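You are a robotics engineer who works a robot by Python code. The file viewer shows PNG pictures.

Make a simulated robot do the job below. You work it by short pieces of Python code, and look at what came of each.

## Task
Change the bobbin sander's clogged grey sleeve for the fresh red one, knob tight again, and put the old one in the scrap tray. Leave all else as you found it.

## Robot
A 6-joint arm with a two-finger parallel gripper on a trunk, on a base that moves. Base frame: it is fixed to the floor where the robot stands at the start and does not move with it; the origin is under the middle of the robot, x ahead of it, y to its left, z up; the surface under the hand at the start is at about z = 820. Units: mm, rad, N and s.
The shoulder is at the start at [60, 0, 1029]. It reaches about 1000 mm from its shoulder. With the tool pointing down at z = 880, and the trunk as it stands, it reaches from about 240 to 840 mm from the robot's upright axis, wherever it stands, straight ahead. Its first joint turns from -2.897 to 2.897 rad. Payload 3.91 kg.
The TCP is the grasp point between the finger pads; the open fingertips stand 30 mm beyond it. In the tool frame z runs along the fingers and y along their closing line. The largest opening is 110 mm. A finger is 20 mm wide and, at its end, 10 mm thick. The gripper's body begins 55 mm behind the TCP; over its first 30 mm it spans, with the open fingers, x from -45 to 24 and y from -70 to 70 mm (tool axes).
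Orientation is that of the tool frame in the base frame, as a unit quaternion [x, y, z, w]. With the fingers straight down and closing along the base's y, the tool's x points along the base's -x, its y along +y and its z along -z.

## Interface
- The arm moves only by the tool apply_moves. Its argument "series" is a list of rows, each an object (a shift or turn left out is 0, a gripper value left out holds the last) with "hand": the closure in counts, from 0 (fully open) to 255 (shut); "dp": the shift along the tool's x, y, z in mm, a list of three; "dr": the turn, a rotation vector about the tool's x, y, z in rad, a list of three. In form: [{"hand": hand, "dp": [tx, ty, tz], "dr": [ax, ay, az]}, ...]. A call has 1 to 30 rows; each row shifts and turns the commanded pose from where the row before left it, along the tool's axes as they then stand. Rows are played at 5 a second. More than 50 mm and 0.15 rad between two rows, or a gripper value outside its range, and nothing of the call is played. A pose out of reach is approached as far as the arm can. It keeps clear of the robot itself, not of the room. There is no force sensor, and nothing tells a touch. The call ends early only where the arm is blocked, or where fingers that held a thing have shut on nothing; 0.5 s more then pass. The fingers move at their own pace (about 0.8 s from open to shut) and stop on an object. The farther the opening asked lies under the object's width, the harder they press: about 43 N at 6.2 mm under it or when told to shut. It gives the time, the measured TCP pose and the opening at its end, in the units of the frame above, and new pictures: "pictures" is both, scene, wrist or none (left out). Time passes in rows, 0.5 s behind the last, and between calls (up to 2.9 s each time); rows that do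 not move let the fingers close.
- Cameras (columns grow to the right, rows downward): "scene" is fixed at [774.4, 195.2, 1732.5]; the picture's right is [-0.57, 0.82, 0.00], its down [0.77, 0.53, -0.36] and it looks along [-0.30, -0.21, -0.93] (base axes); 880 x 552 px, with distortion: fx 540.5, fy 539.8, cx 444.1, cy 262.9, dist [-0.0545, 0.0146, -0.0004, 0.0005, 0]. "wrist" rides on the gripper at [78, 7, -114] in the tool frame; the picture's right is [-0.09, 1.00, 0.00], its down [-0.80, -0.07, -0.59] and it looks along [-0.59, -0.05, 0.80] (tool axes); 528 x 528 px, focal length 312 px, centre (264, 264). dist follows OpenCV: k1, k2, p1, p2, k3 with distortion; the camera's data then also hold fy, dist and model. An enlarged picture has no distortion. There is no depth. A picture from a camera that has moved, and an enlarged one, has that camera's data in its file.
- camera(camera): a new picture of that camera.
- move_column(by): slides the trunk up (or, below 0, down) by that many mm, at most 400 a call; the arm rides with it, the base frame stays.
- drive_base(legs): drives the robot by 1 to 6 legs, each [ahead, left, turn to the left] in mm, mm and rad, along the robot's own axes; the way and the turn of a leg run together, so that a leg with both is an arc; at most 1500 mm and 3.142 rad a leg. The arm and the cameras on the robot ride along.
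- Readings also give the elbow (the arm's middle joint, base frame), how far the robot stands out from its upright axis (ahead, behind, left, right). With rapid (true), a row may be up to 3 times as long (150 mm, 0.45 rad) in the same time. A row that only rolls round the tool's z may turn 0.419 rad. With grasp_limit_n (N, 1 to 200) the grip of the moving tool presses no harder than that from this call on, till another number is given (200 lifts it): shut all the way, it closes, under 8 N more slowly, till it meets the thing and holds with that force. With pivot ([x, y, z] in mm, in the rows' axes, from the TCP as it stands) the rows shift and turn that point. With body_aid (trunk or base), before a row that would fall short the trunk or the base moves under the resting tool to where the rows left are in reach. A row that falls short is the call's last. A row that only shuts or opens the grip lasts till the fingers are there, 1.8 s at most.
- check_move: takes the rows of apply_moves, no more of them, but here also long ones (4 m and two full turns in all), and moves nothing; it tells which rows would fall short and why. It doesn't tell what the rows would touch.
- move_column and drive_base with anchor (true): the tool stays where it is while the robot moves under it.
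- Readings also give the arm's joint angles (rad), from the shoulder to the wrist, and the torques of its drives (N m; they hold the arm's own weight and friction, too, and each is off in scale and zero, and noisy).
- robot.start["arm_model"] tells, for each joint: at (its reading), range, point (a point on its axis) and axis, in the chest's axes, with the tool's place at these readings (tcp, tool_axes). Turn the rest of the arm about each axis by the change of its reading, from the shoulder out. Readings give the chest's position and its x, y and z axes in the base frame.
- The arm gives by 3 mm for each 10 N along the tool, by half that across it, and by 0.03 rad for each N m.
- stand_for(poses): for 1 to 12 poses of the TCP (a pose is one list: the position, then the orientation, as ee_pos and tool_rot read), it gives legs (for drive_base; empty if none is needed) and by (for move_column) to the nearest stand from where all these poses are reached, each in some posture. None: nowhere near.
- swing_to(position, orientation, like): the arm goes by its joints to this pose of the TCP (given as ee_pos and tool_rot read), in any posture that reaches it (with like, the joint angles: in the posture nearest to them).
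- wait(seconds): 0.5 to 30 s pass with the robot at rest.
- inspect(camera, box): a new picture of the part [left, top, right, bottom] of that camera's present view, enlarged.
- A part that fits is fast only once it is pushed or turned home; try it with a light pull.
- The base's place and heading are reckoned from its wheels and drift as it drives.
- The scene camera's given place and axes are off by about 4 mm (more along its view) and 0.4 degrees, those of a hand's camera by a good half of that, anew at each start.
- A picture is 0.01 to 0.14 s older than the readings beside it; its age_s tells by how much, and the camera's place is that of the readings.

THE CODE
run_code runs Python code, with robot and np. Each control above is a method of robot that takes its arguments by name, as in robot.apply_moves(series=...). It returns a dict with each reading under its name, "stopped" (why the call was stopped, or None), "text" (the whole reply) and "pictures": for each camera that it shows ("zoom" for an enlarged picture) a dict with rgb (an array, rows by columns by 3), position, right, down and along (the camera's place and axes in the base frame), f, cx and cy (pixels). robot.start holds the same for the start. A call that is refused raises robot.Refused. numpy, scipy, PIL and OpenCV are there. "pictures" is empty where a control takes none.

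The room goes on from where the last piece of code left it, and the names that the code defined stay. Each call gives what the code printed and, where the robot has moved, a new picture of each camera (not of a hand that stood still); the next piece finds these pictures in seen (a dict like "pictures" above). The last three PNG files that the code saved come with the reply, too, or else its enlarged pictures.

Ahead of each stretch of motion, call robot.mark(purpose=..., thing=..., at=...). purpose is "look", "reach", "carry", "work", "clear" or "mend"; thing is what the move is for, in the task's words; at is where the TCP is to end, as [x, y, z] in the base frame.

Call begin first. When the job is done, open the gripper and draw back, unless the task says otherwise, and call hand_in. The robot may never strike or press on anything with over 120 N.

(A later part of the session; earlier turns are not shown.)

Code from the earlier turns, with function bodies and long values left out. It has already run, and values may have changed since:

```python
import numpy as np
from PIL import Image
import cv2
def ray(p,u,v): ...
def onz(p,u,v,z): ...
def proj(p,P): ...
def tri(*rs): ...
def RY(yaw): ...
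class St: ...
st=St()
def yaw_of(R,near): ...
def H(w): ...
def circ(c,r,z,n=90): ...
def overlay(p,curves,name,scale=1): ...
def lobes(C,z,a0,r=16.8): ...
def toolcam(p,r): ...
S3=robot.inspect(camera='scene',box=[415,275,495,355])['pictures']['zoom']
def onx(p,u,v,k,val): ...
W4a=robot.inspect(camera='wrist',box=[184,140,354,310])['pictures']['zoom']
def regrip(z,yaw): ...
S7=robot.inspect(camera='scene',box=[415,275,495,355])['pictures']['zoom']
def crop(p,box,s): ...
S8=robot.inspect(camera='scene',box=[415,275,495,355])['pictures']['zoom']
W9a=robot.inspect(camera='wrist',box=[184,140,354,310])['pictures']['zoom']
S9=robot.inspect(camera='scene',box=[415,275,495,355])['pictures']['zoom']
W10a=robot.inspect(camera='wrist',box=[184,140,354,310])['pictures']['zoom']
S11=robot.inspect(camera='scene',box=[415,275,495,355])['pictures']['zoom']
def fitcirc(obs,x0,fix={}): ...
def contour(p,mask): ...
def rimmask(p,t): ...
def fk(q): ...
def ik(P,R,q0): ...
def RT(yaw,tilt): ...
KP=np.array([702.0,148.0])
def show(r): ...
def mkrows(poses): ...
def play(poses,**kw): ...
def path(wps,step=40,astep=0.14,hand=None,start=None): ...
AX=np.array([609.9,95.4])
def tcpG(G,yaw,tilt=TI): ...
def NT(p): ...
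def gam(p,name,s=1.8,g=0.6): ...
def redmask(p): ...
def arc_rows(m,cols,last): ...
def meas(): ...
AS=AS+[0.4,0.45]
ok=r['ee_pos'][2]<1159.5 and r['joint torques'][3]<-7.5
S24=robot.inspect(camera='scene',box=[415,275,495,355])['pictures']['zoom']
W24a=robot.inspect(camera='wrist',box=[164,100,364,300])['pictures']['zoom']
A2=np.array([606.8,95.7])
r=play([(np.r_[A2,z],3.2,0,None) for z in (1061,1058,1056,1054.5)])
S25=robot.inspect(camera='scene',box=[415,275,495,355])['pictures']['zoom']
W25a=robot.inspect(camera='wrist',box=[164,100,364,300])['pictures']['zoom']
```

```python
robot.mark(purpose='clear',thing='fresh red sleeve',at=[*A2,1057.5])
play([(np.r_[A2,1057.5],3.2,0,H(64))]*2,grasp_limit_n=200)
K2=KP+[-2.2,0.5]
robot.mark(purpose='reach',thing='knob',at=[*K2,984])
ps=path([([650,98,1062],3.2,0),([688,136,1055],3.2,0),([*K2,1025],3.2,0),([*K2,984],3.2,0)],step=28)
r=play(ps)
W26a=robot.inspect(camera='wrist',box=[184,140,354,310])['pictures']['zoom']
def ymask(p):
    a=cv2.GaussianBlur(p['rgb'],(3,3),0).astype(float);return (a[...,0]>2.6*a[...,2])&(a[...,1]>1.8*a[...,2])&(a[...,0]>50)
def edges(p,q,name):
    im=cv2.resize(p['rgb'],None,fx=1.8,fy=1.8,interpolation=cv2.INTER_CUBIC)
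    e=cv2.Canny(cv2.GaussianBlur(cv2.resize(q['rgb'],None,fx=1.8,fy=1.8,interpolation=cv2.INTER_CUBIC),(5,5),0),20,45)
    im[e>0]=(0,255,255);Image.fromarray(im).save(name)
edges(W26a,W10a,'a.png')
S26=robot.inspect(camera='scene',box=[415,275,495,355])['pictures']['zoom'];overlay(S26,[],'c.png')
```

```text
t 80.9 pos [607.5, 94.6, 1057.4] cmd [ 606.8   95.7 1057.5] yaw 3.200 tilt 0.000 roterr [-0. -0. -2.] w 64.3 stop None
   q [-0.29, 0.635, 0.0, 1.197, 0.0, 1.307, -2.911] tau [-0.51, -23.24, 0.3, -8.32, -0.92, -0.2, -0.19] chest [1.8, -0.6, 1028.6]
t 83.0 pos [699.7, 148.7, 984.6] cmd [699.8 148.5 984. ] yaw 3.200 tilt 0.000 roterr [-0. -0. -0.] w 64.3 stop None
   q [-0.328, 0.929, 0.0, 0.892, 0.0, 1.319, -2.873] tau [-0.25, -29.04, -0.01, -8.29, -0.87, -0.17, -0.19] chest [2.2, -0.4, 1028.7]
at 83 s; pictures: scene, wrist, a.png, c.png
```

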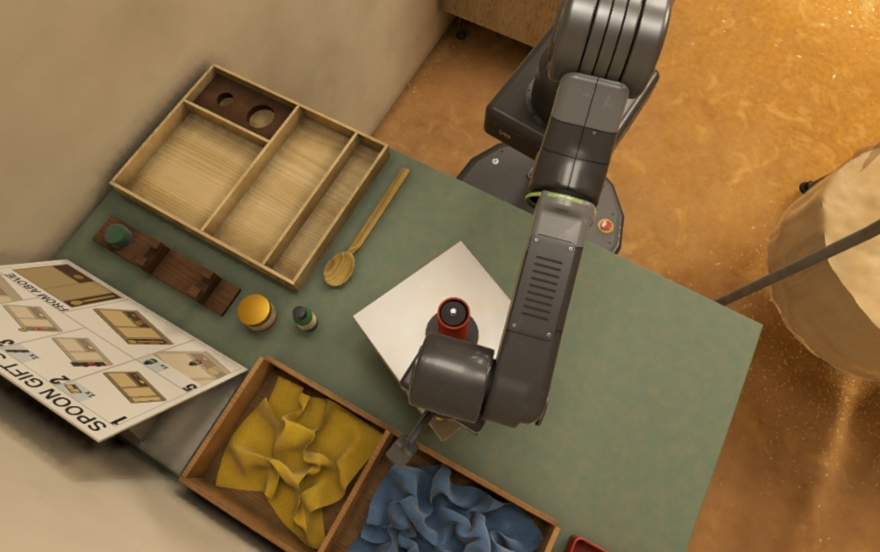

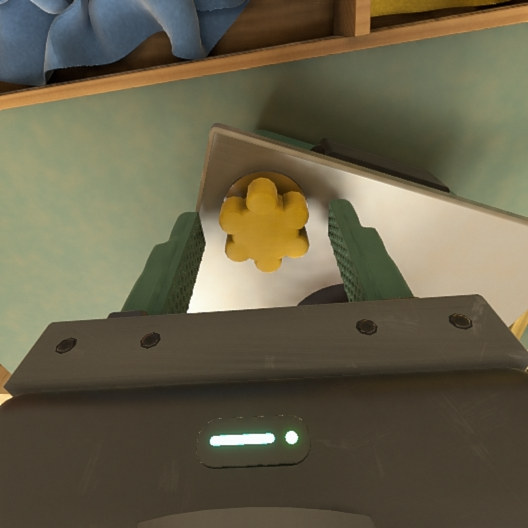

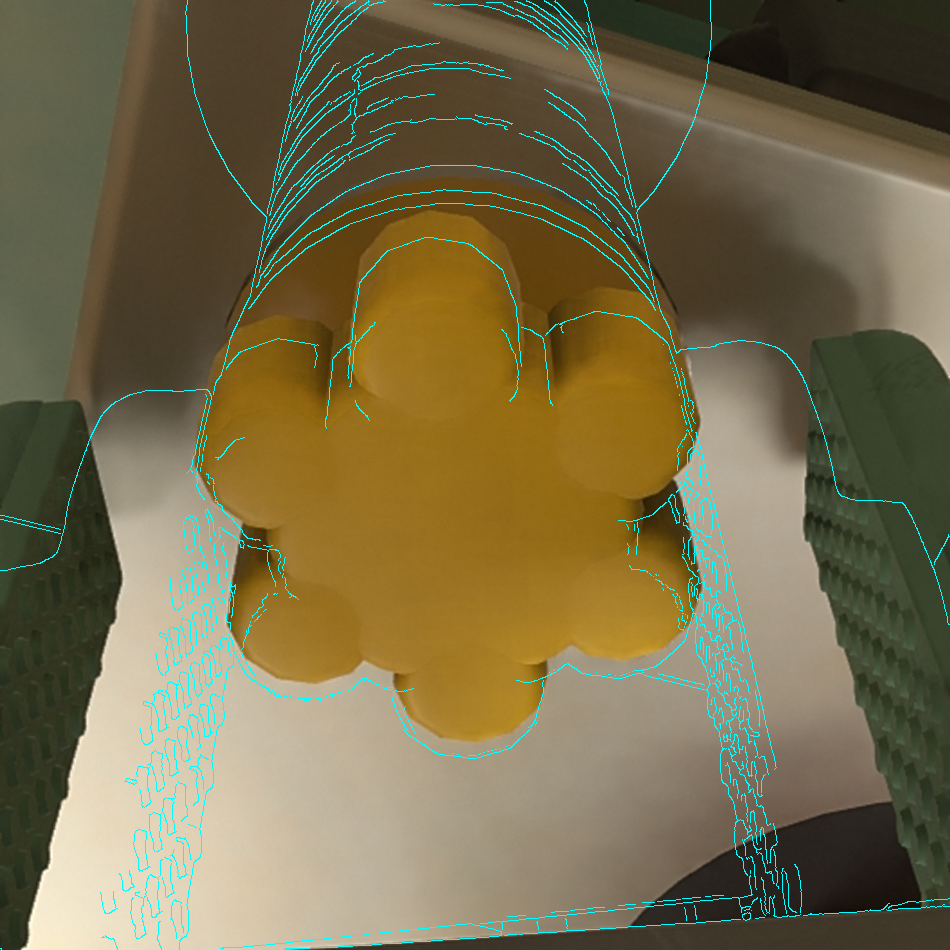

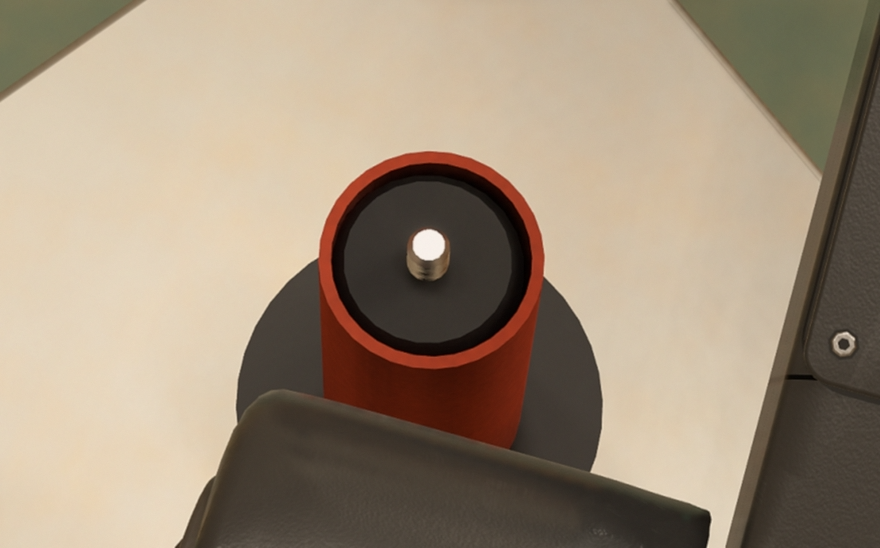

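```python
K3=K2+[2.1,-0.1]
robot.mark(purpose='reach',thing='knob',at=[*K3,984])
play([(np.r_[K3,984],3.2,0,H(50)),(np.r_[K3,984],3.2,0,255)])
W27a=robot.inspect(camera='wrist',box=[184,140,354,310])['pictures']['zoom']
A3=np.array([609.6,95.5])
robot.mark(purpose='carry',thing='knob',at=[*A3,1102])
ps=path([([*K3,1070],3.2,0),([688,140,1112],3.2,0),([655,121,1128],3.2,0),([620,101,1126],3.2,0),([*A3,1121],3.2,0)],step=32)
ps+=[(np.r_[A3,1114],3.2,0,None)]
r=play(ps)
W28a=robot.inspect(camera='wrist',box=[184,140,354,310])['pictures']['zoom']
W28b=robot.inspect(camera='wrist',box=[184,70,354,240])['pictures']['zoom']
edges(W28a,W10a,'a.png');gam(W28b,'b.png',g=0.8)
S28=robot.inspect(camera='scene',box=[415,275,495,355])['pictures']['zoom']
Image.fromarray(np.hstack([crop(S9,(290,160,570,400),2.5),crop(S28,(290,160,570,400),2.5)])).save('c.png')
```

```text
t 84.4 pos [700.8, 147.7, 982.9] cmd [701.9 148.4 984. ] yaw 3.200 tilt 0.000 roterr [-0. -0. -0.] w 40.3 stop None
   q [-0.326, 0.932, 0.0, 0.883, 0.0, 1.325, -2.875] tau [-0.42, -28.71, 0.07, -8.99, -0.97, -0.07, -0.18] chest [2.3, -0.4, 1028.7]
t 86.7 pos [610.1, 95.2, 1113.8] cmd [ 609.6   95.5 1114. ] yaw 3.200 tilt 0.000 roterr [-0. -0. -0.] w 40.3 stop None
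   q [-0.288, 0.599, 0.0, 1.091, 0.0, 1.454, -2.913] tau [-0.92, -23.87, -0.16, -8.96, -1.02, -0.18, -0.19] chest [1.9, -0.6, 1028.7]
at 87 s; pictures: scene, wrist, a.png, b.png, c.png
```

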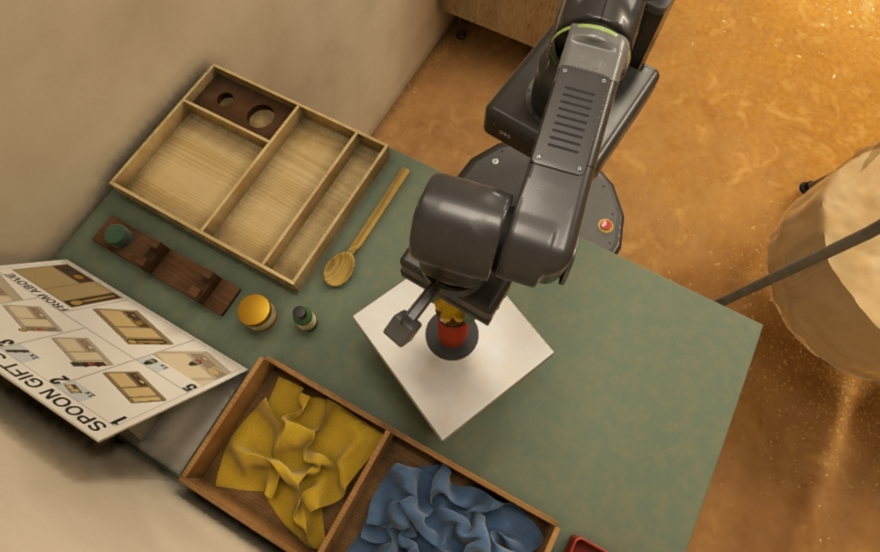

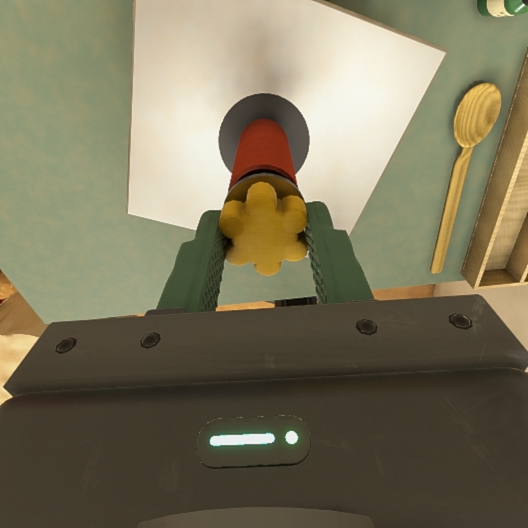

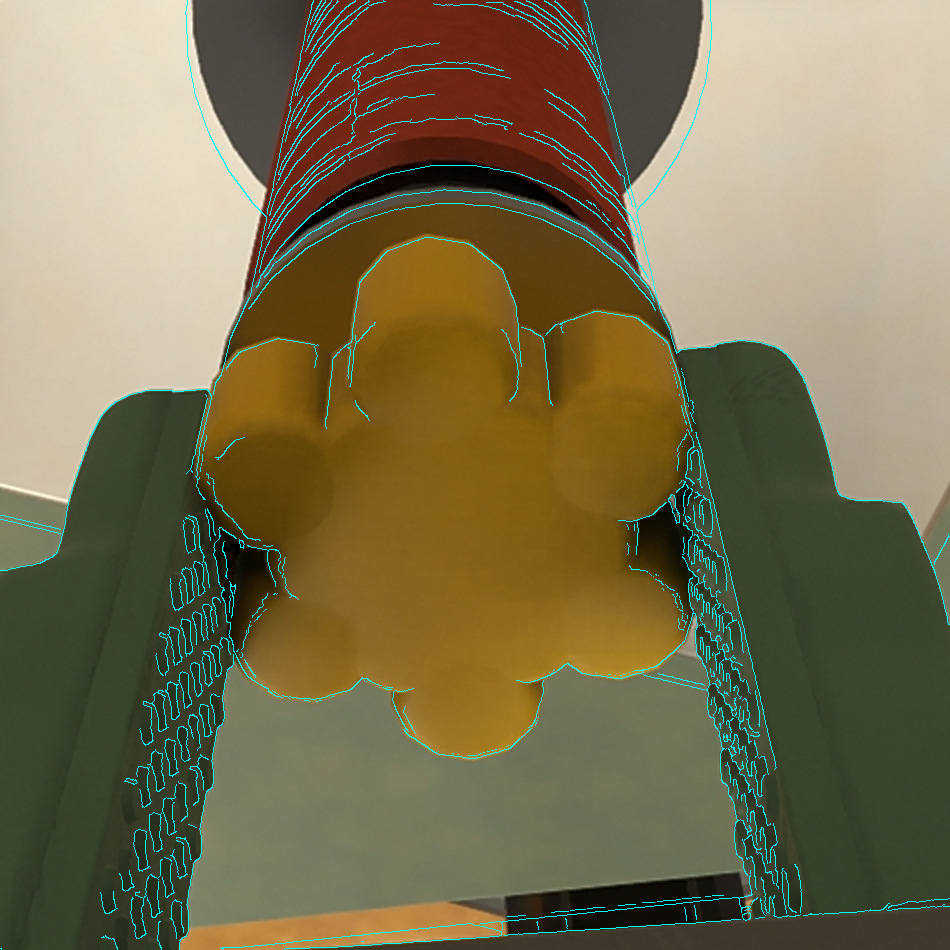

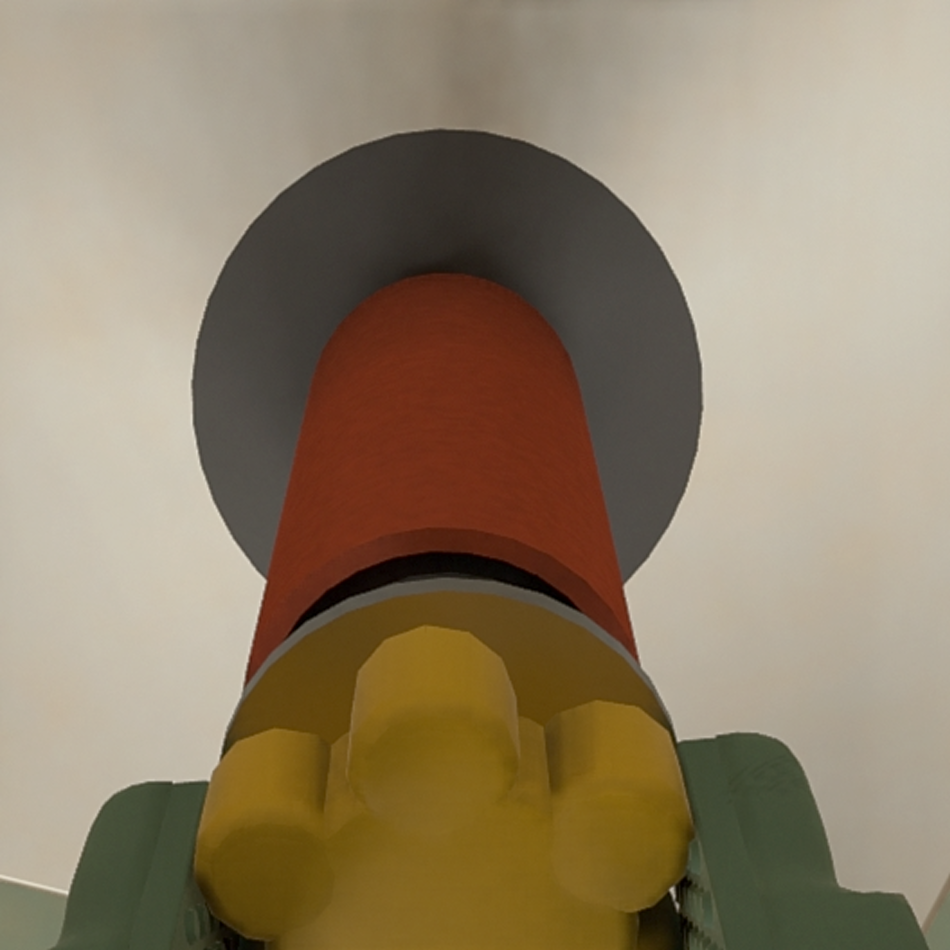

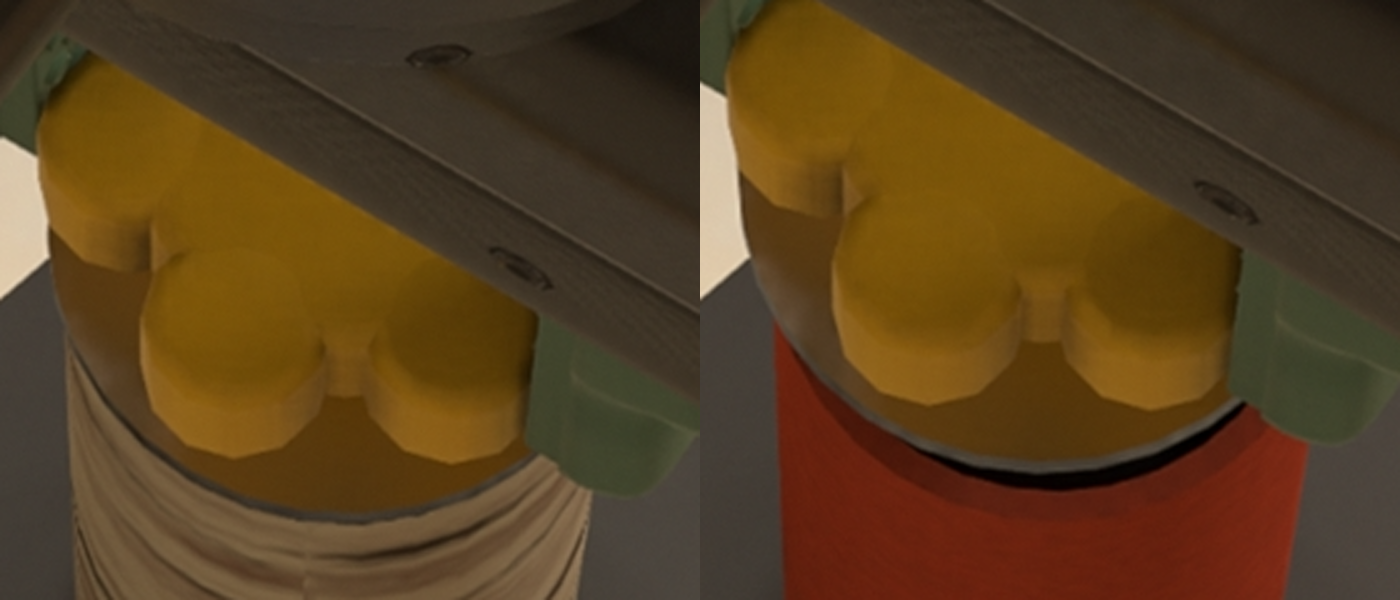

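```python
for a,b in [((235,459),(930,405)),((453,463),(1150,409)),((133,270),(820,216))]:
    Pa=onz(S9,290+a[0]/2.5,160+a[1]/2.5,1073); 
    print([onz(S28,290+(b[0]-700)/2.5,160+b[1]/2.5,1073+dz)-Pa for dz in (12.8,)])
def discfit(p,rows,z):
    gm=cv2.GaussianBlur(p['rgb'],(3,3),0).mean(2)<118
    d=[(np.where(gm[v])[0][0],v+.5) for v in rows]+[(np.where(gm[v])[0][-1]+1,v+.5) for v in rows]
    return fitcirc([(NT(p),1,d)],[0,0,z,39.8],{'r':39.8})
print(discfit(W9a,range(2,110,3),154),discfit(W10a,range(2,110,3),158),discfit(W28a,range(2,100,3),167),discfit(W28b,range(80,310,3),167))
```

```text
[array([-0.285, -0.707, 12.8  ])]
[array([-0.214, -0.818, 12.8  ])]
[array([ 0.152, -0.958, 12.8  ])]
(array([ -0.43 ,   0.267, 155.551,  39.8  ]), 0.08) (array([ -0.821,   0.045, 158.805,  39.8  ]), 0.08) (array([ -0.646,  -0.147, 168.947,  39.8  ]), 0.09) (array([ -0.213,  -0.136, 168.031,  39.8  ]), 0.09)
at 87 s; pictures: none, as the robot has not moved
```

```python
CX=np.array([609.7,96.0])
robot.mark(purpose='carry',thing='knob',at=[*CX,1102])
r=play([(np.r_[CX,z],3.2,0,None) for z in (1111.5,1108.5,1105.5,1102.5,1100.3)])
def look(ref,name='c.png'):
    S=robot.inspect(camera='scene',box=[415,275,495,355])['pictures']['zoom']
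    Image.fromarray(np.hstack([crop(ref,(290,160,570,400),2.5),crop(S,(290,160,570,400),2.5)])).save(name)
    W=robot.inspect(camera='wrist',box=[184,140,354,310])['pictures']['zoom']
    return S,W
S29,W29a=look(S9);edges(W29a,W9a,'a.png')
```

```text
t 88.2 pos [610.5, 95.9, 1101.0] cmd [ 609.7   96.  1100.3] yaw 3.200 tilt 0.000 roterr [-2. -2. -0.] w 40.3 stop None
   q [-0.29, 0.606, 0.0, 1.119, -0.002, 1.415, -2.909] tau [-1.1, -22.72, 0.07, -8.76, -0.44, 0.24, -0.21] chest [2.0, -0.8, 1028.7]
at 88 s; pictures: scene, wrist, c.png, a.png
```

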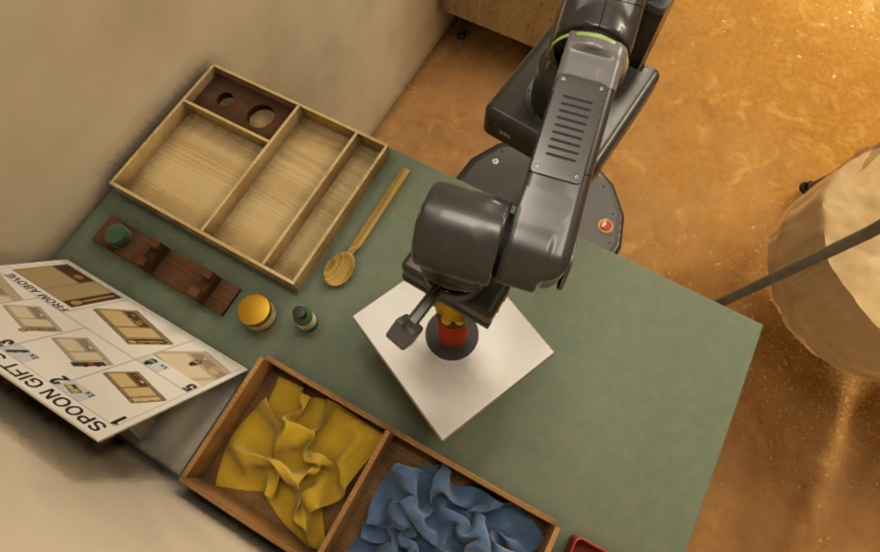

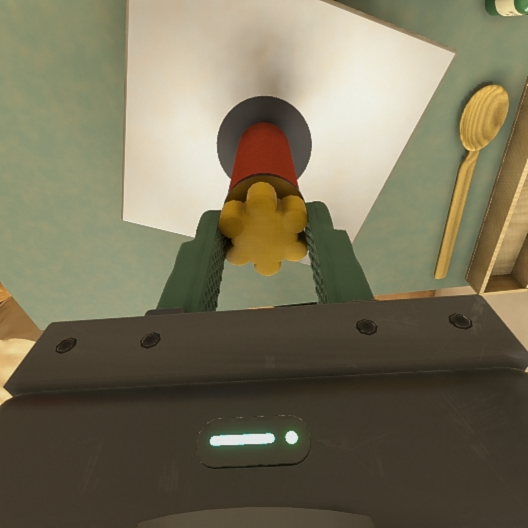

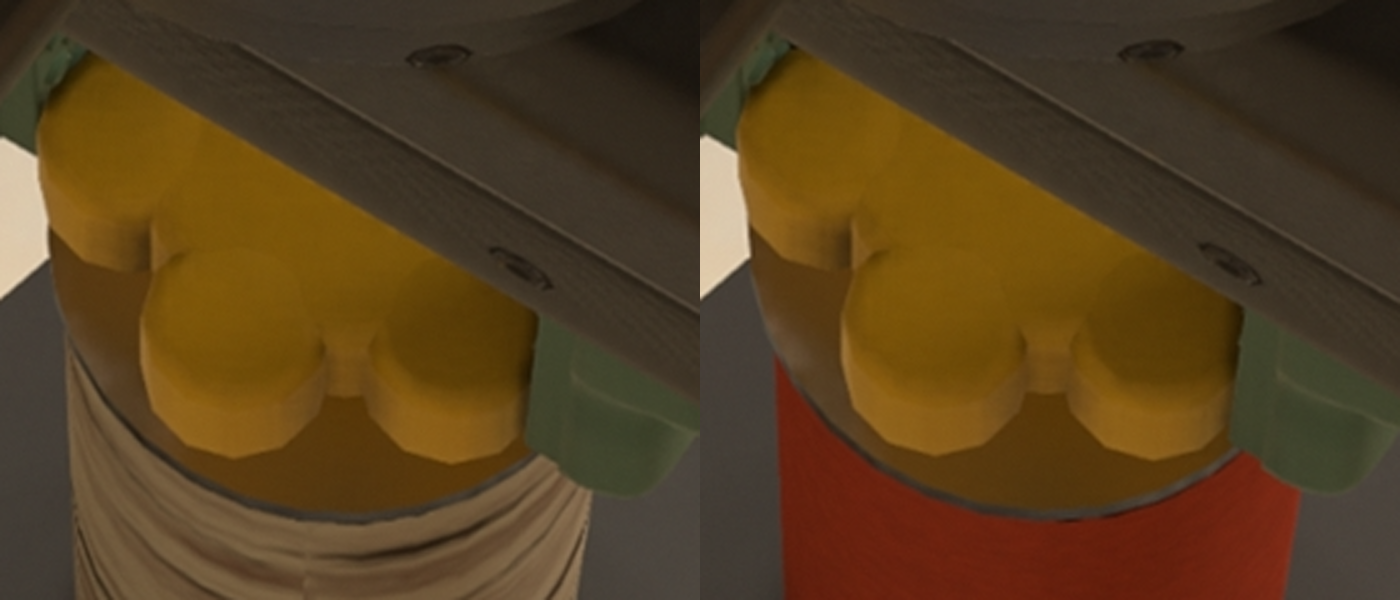

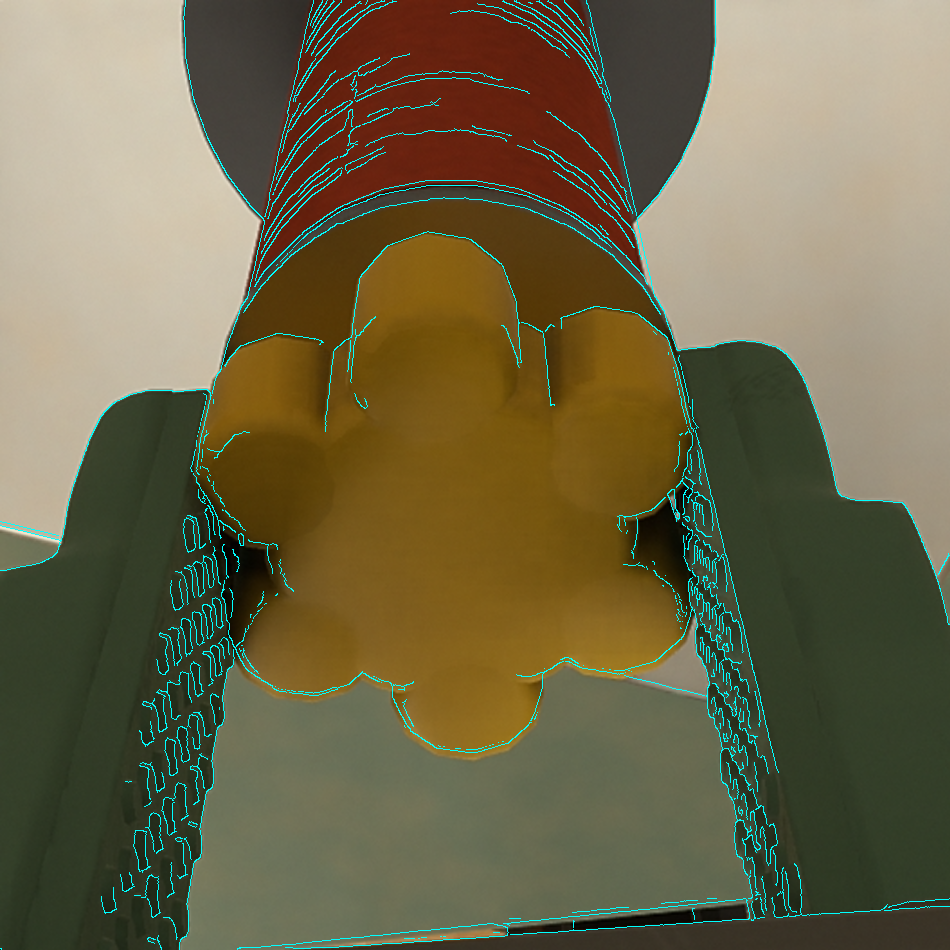

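```python
robot.mark(purpose='work',thing='knob',at=[*CX,1099])
CX=np.array([609.7,95.8])
ps=[(np.r_[CX,1099.0],3.15,0,None)]
ps+=path([(np.r_[CX,1097.8],-2.62,0)],astep=0.38,start=ps[-1])
r=play(ps);on=3.2+2.62
S30,W30a=look(S8);edges(W30a,W9a,'a.png')
def wedge(S): 
    a=S['rgb'][356:382,418:426].astype(float).mean(1);return (a[:,2]).round()
for S in (S3,S8,S9,S29,S30): print(wedge(S))
```

```text
t 92.3 pos [609.5, 95.8, 1098.7] cmd [ 609.7   95.8 1097.8] yaw -2.620 tilt 0.000 roterr [-2.  1. -4.] w 40.3 stop None
   q [-0.29, 0.609, 0.0, 1.119, -0.002, 1.415, 2.913] tau [-1.29, -20.46, -0.16, -7.13, -0.32, -0.11, -0.17] chest [1.4, -0.8, 1028.8]
[10. 10. 10. 10. 10. 10. 10. 10. 10. 10. 10. 11. 14. 19. 28. 35. 37. 33.
 46. 64. 61. 58. 57. 58. 56. 44.]
[14. 14. 14. 14. 15. 15. 15. 16. 17. 20. 29. 38. 41. 35. 48. 67. 67. 63.
 61. 59. 57. 57. 58. 59. 56. 45.]
[15. 16. 16. 15. 16. 16. 18. 23. 32. 42. 45. 42. 41. 54. 64. 66. 64. 62.
 60. 58. 58. 57. 58. 58. 56. 45.]
[14. 14. 14. 15. 15. 16. 21. 29. 37. 42. 39. 34. 27. 18. 14. 14. 14. 13.
 14. 13. 14. 15. 14. 14. 14. 13.]
[16. 17. 17. 16. 15. 14. 15. 17. 24. 34. 41. 40. 36. 28. 20. 15. 13. 14.
 14. 14. 13. 14. 14. 14. 14. 14.]
at 92 s; pictures: scene, wrist, c.png, a.png
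```

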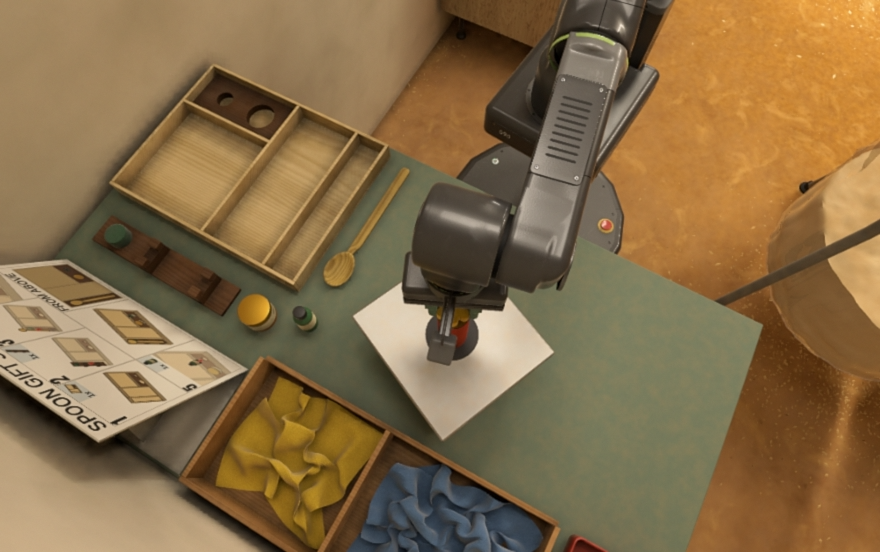

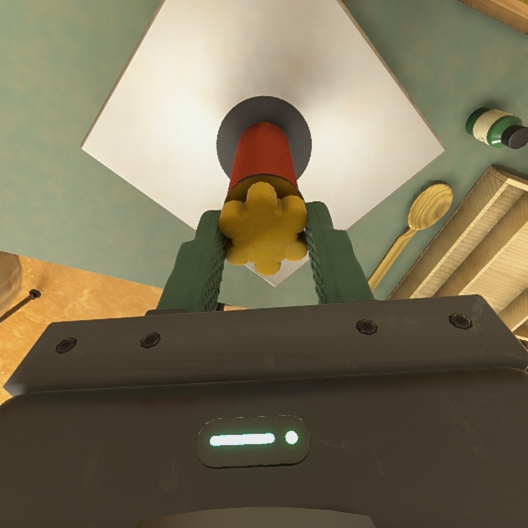

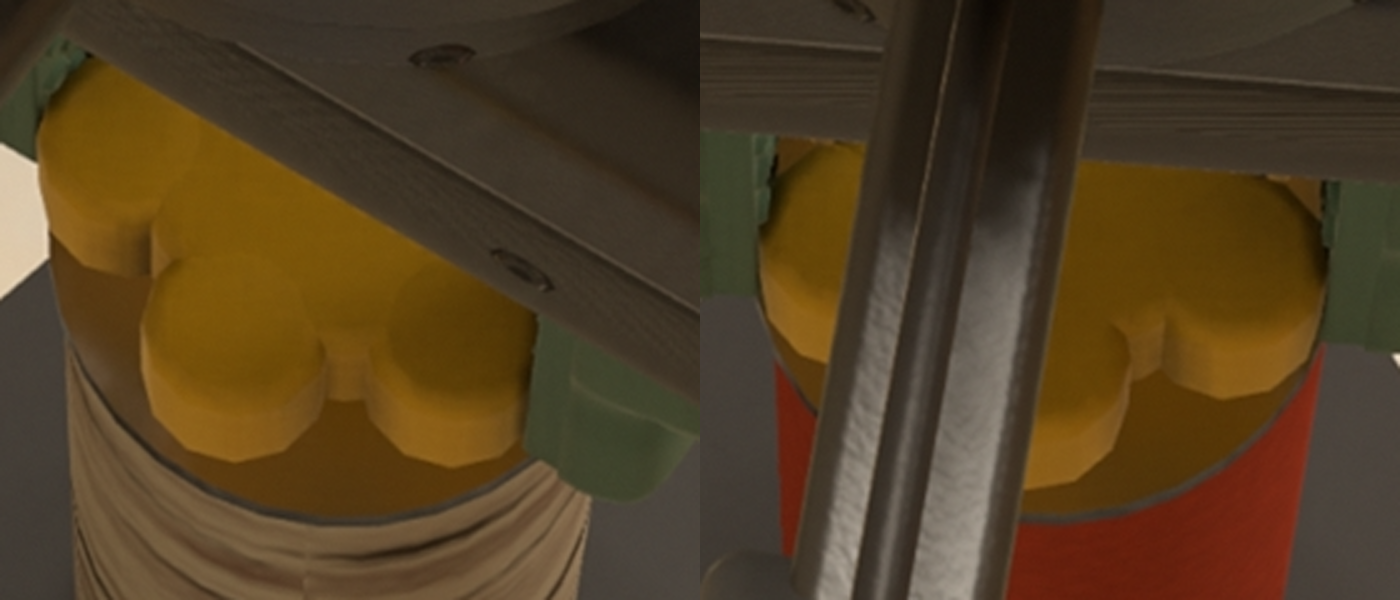

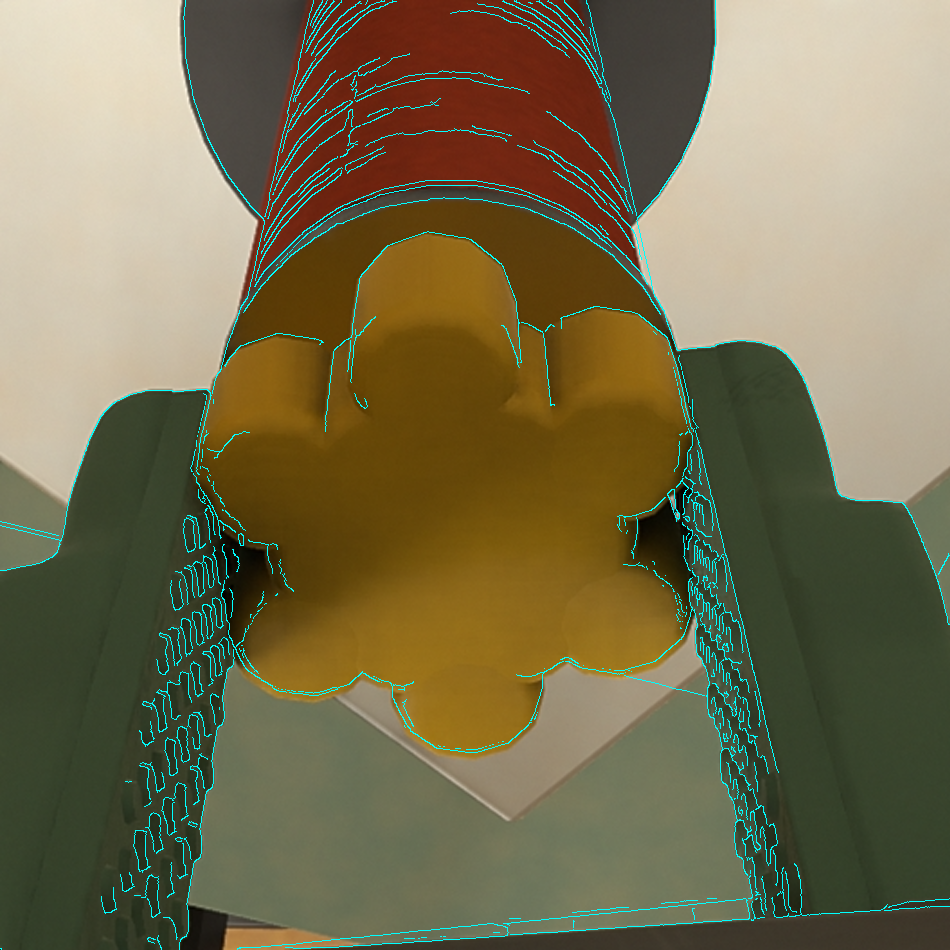

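```python
def regrip(z,yaw):
    P=np.r_[CX,z]
    ps=[(P,st.yaw,0,H(56)),(P,st.yaw,0,H(56))]
    ps+=path([(P,yaw,0)],astep=0.41,start=ps[-1])
    ps+=[(P,yaw,0,None),(P,yaw,0,255)]
    return ps
CX=np.array([609.7,95.6])
robot.mark(purpose='work',thing='knob',at=[*CX,1097.5])
for z in (1100.2,1099.2):
    play(regrip(z,-2.62+5*np.pi/3))
    r=play(path([(np.r_[CX,z-1.5],-2.62,0)],astep=0.41));on+=5*np.pi/3
    S31,W31a=look(S7);print(on/2/np.pi,wedge(S31))
    if abs(r['joint torques'][6]+0.2)>0.2: break
edges(W31a,W9a,'a.png')
```

```text
t 96.9 pos [610.3, 95.1, 1100.6] cmd [ 609.7   95.6 1100.2] yaw 2.616 tilt 0.000 roterr [ 4. -1.  6.] w 40.3 stop None
   q [-0.286, 0.606, 0.0, 1.119, 0.003, 1.415, -2.337] tau [0.19, -23.16, 0.02, -8.25, -1.28, 0.5, -0.19] chest [2.0, -0.4, 1028.7]
t 100.2 pos [610.0, 95.0, 1099.2] cmd [ 609.7   95.6 1098.7] yaw -2.620 tilt 0.000 roterr [ 1.  2. -2.] w 40.3 stop None
   q [-0.288, 0.607, 0.0, 1.119, 0.002, 1.414, 2.909] tau [0.3, -21.85, 0.11, -7.57, -0.98, 0.44, -0.14] chest [2.0, -0.4, 1028.7]
1.7596151021281645 [23.  8.  8. 10. 10. 11. 11. 12. 13. 18. 27. 34. 39. 36. 31. 24. 17. 14.
 14. 13. 13. 14. 14. 14. 14. 14.]
t 105.7 pos [609.4, 94.7, 1098.6] cmd [ 609.7   95.6 1099.2] yaw 2.616 tilt 0.000 roterr [ 5. -3.  6.] w 40.4 stop None
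   q [-0.288, 0.606, 0.0, 1.124, 0.003, 1.407, -2.334] tau [0.39, -23.01, 0.03, -8.32, -1.3, 0.52, -0.2] chest [2.0, -0.4, 1028.7]
t 108.9 pos [610.8, 94.2, 1097.4] cmd [ 609.7   95.6 1097.7] yaw -2.620 tilt 0.000 roterr [-1.  2.  0.] w 40.4 stop None
   q [-0.288, 0.609, 0.0, 1.122, 0.002, 1.41, 2.906] tau [-0.11, -24.79, 0.06, -10.51, -1.47, -0.35, -0.14] chest [1.8, -0.6, 1028.7]
2.592948435461498 [30. 30. 20.  9.  9. 12. 12. 12. 11. 10. 13. 22. 33. 39. 38. 32. 27. 21.
 16. 14. 14. 15. 15. 15. 14. 14.]
at 109 s; pictures: scene, wrist, c.png, a.png
```

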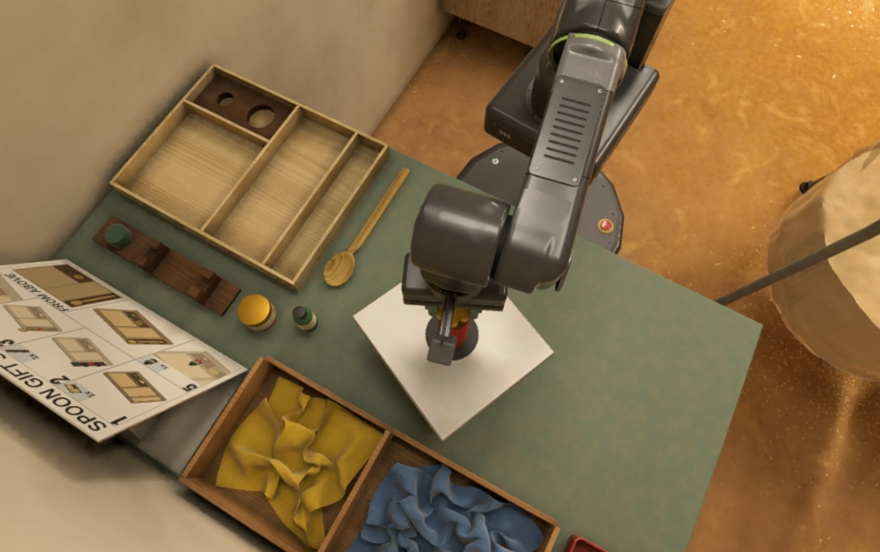

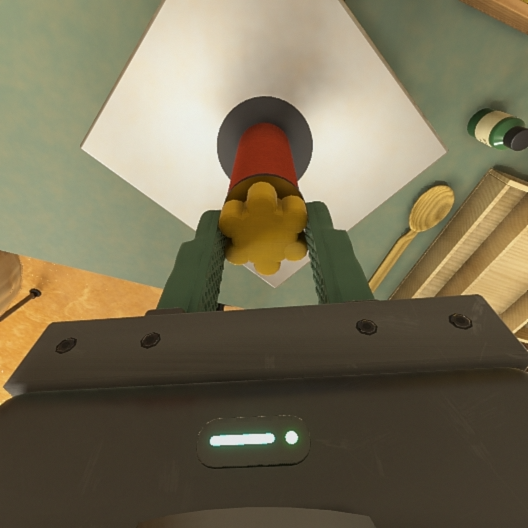

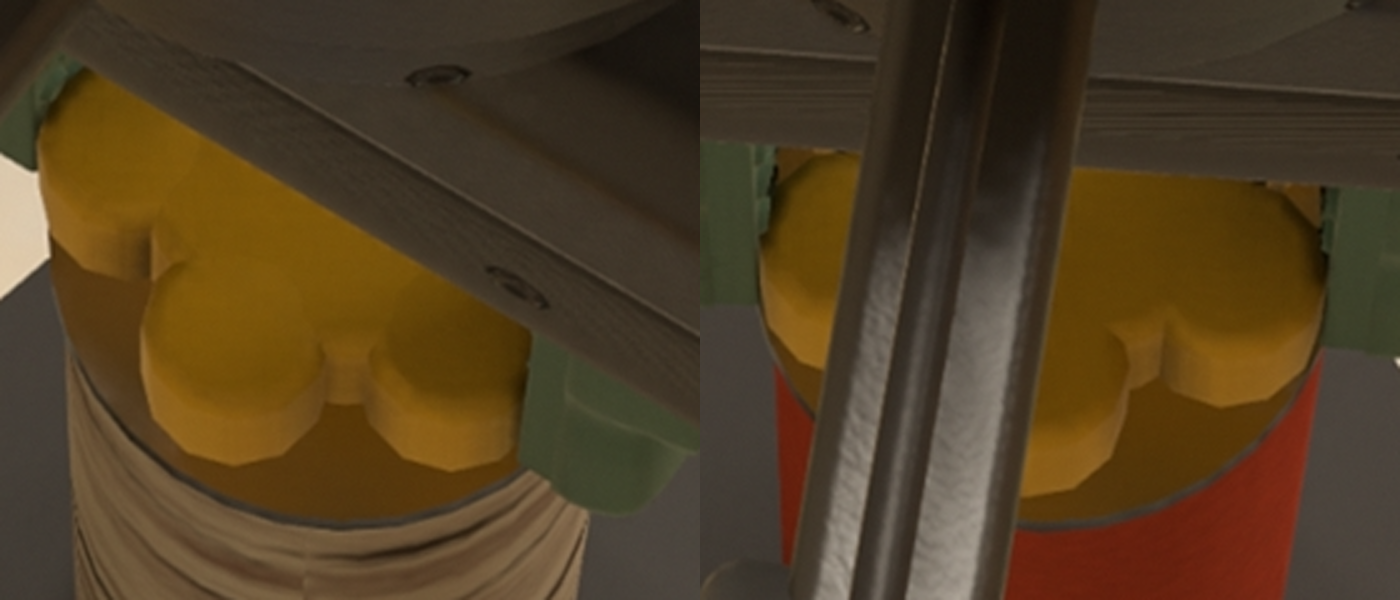

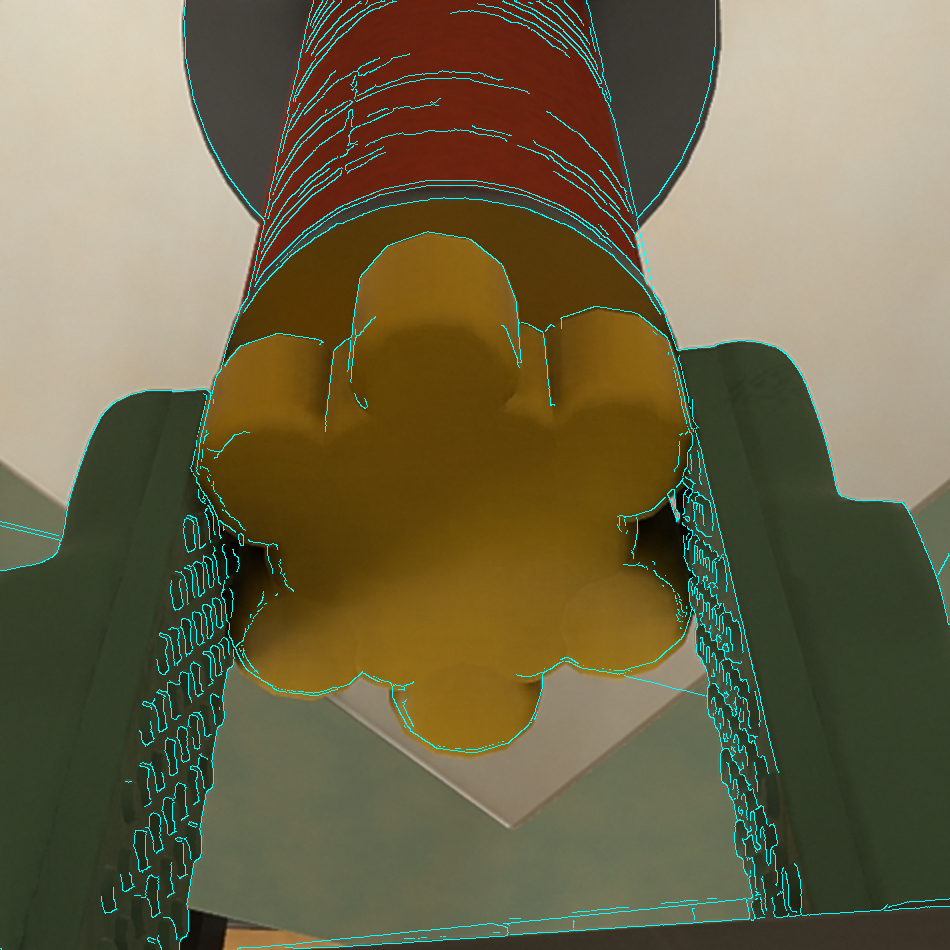

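```python
robot.mark(purpose='work',thing='knob',at=[*CX,1096.5])
play(regrip(1098.0,-2.62+5*np.pi/3))
r=play(path([(np.r_[CX,1096.7],-2.62,0)],astep=0.41));on+=5*np.pi/3
S32,W32a=look(S3);print(on/2/np.pi,wedge(S32))
edges(W32a,W4a,'a.png')
```

```text
t 114.0 pos [610.2, 96.5, 1098.7] cmd [ 609.7   95.6 1098. ] yaw 2.616 tilt 0.000 roterr [ 3. -3.  8.] w 40.4 stop None
   q [-0.288, 0.607, 0.0, 1.121, 0.002, 1.408, -2.335] tau [-0.28, -23.25, -0.01, -9.45, -1.22, -0.43, -0.19] chest [1.6, -0.6, 1028.7]
t 117.2 pos [611.6, 95.2, 1096.9] cmd [ 609.7   95.6 1096.7] yaw -2.620 tilt 0.000 roterr [ 2. -1.  2.] w 40.4 stop None
   q [-0.286, 0.609, 0.0, 1.122, 0.003, 1.408, 2.904] tau [0.38, -23.1, -0.1, -7.77, -1.31, 0.27, -0.25] chest [2.0, -0.4, 1028.7]
3.4262817687948317 [38. 38. 38. 38. 38. 38. 38. 38. 37. 36. 36. 36. 38. 38. 38. 39. 38. 37.
 35. 32. 32. 32. 31. 31. 32. 30.]
at 117 s; pictures: scene, wrist, c.png, a.png
```

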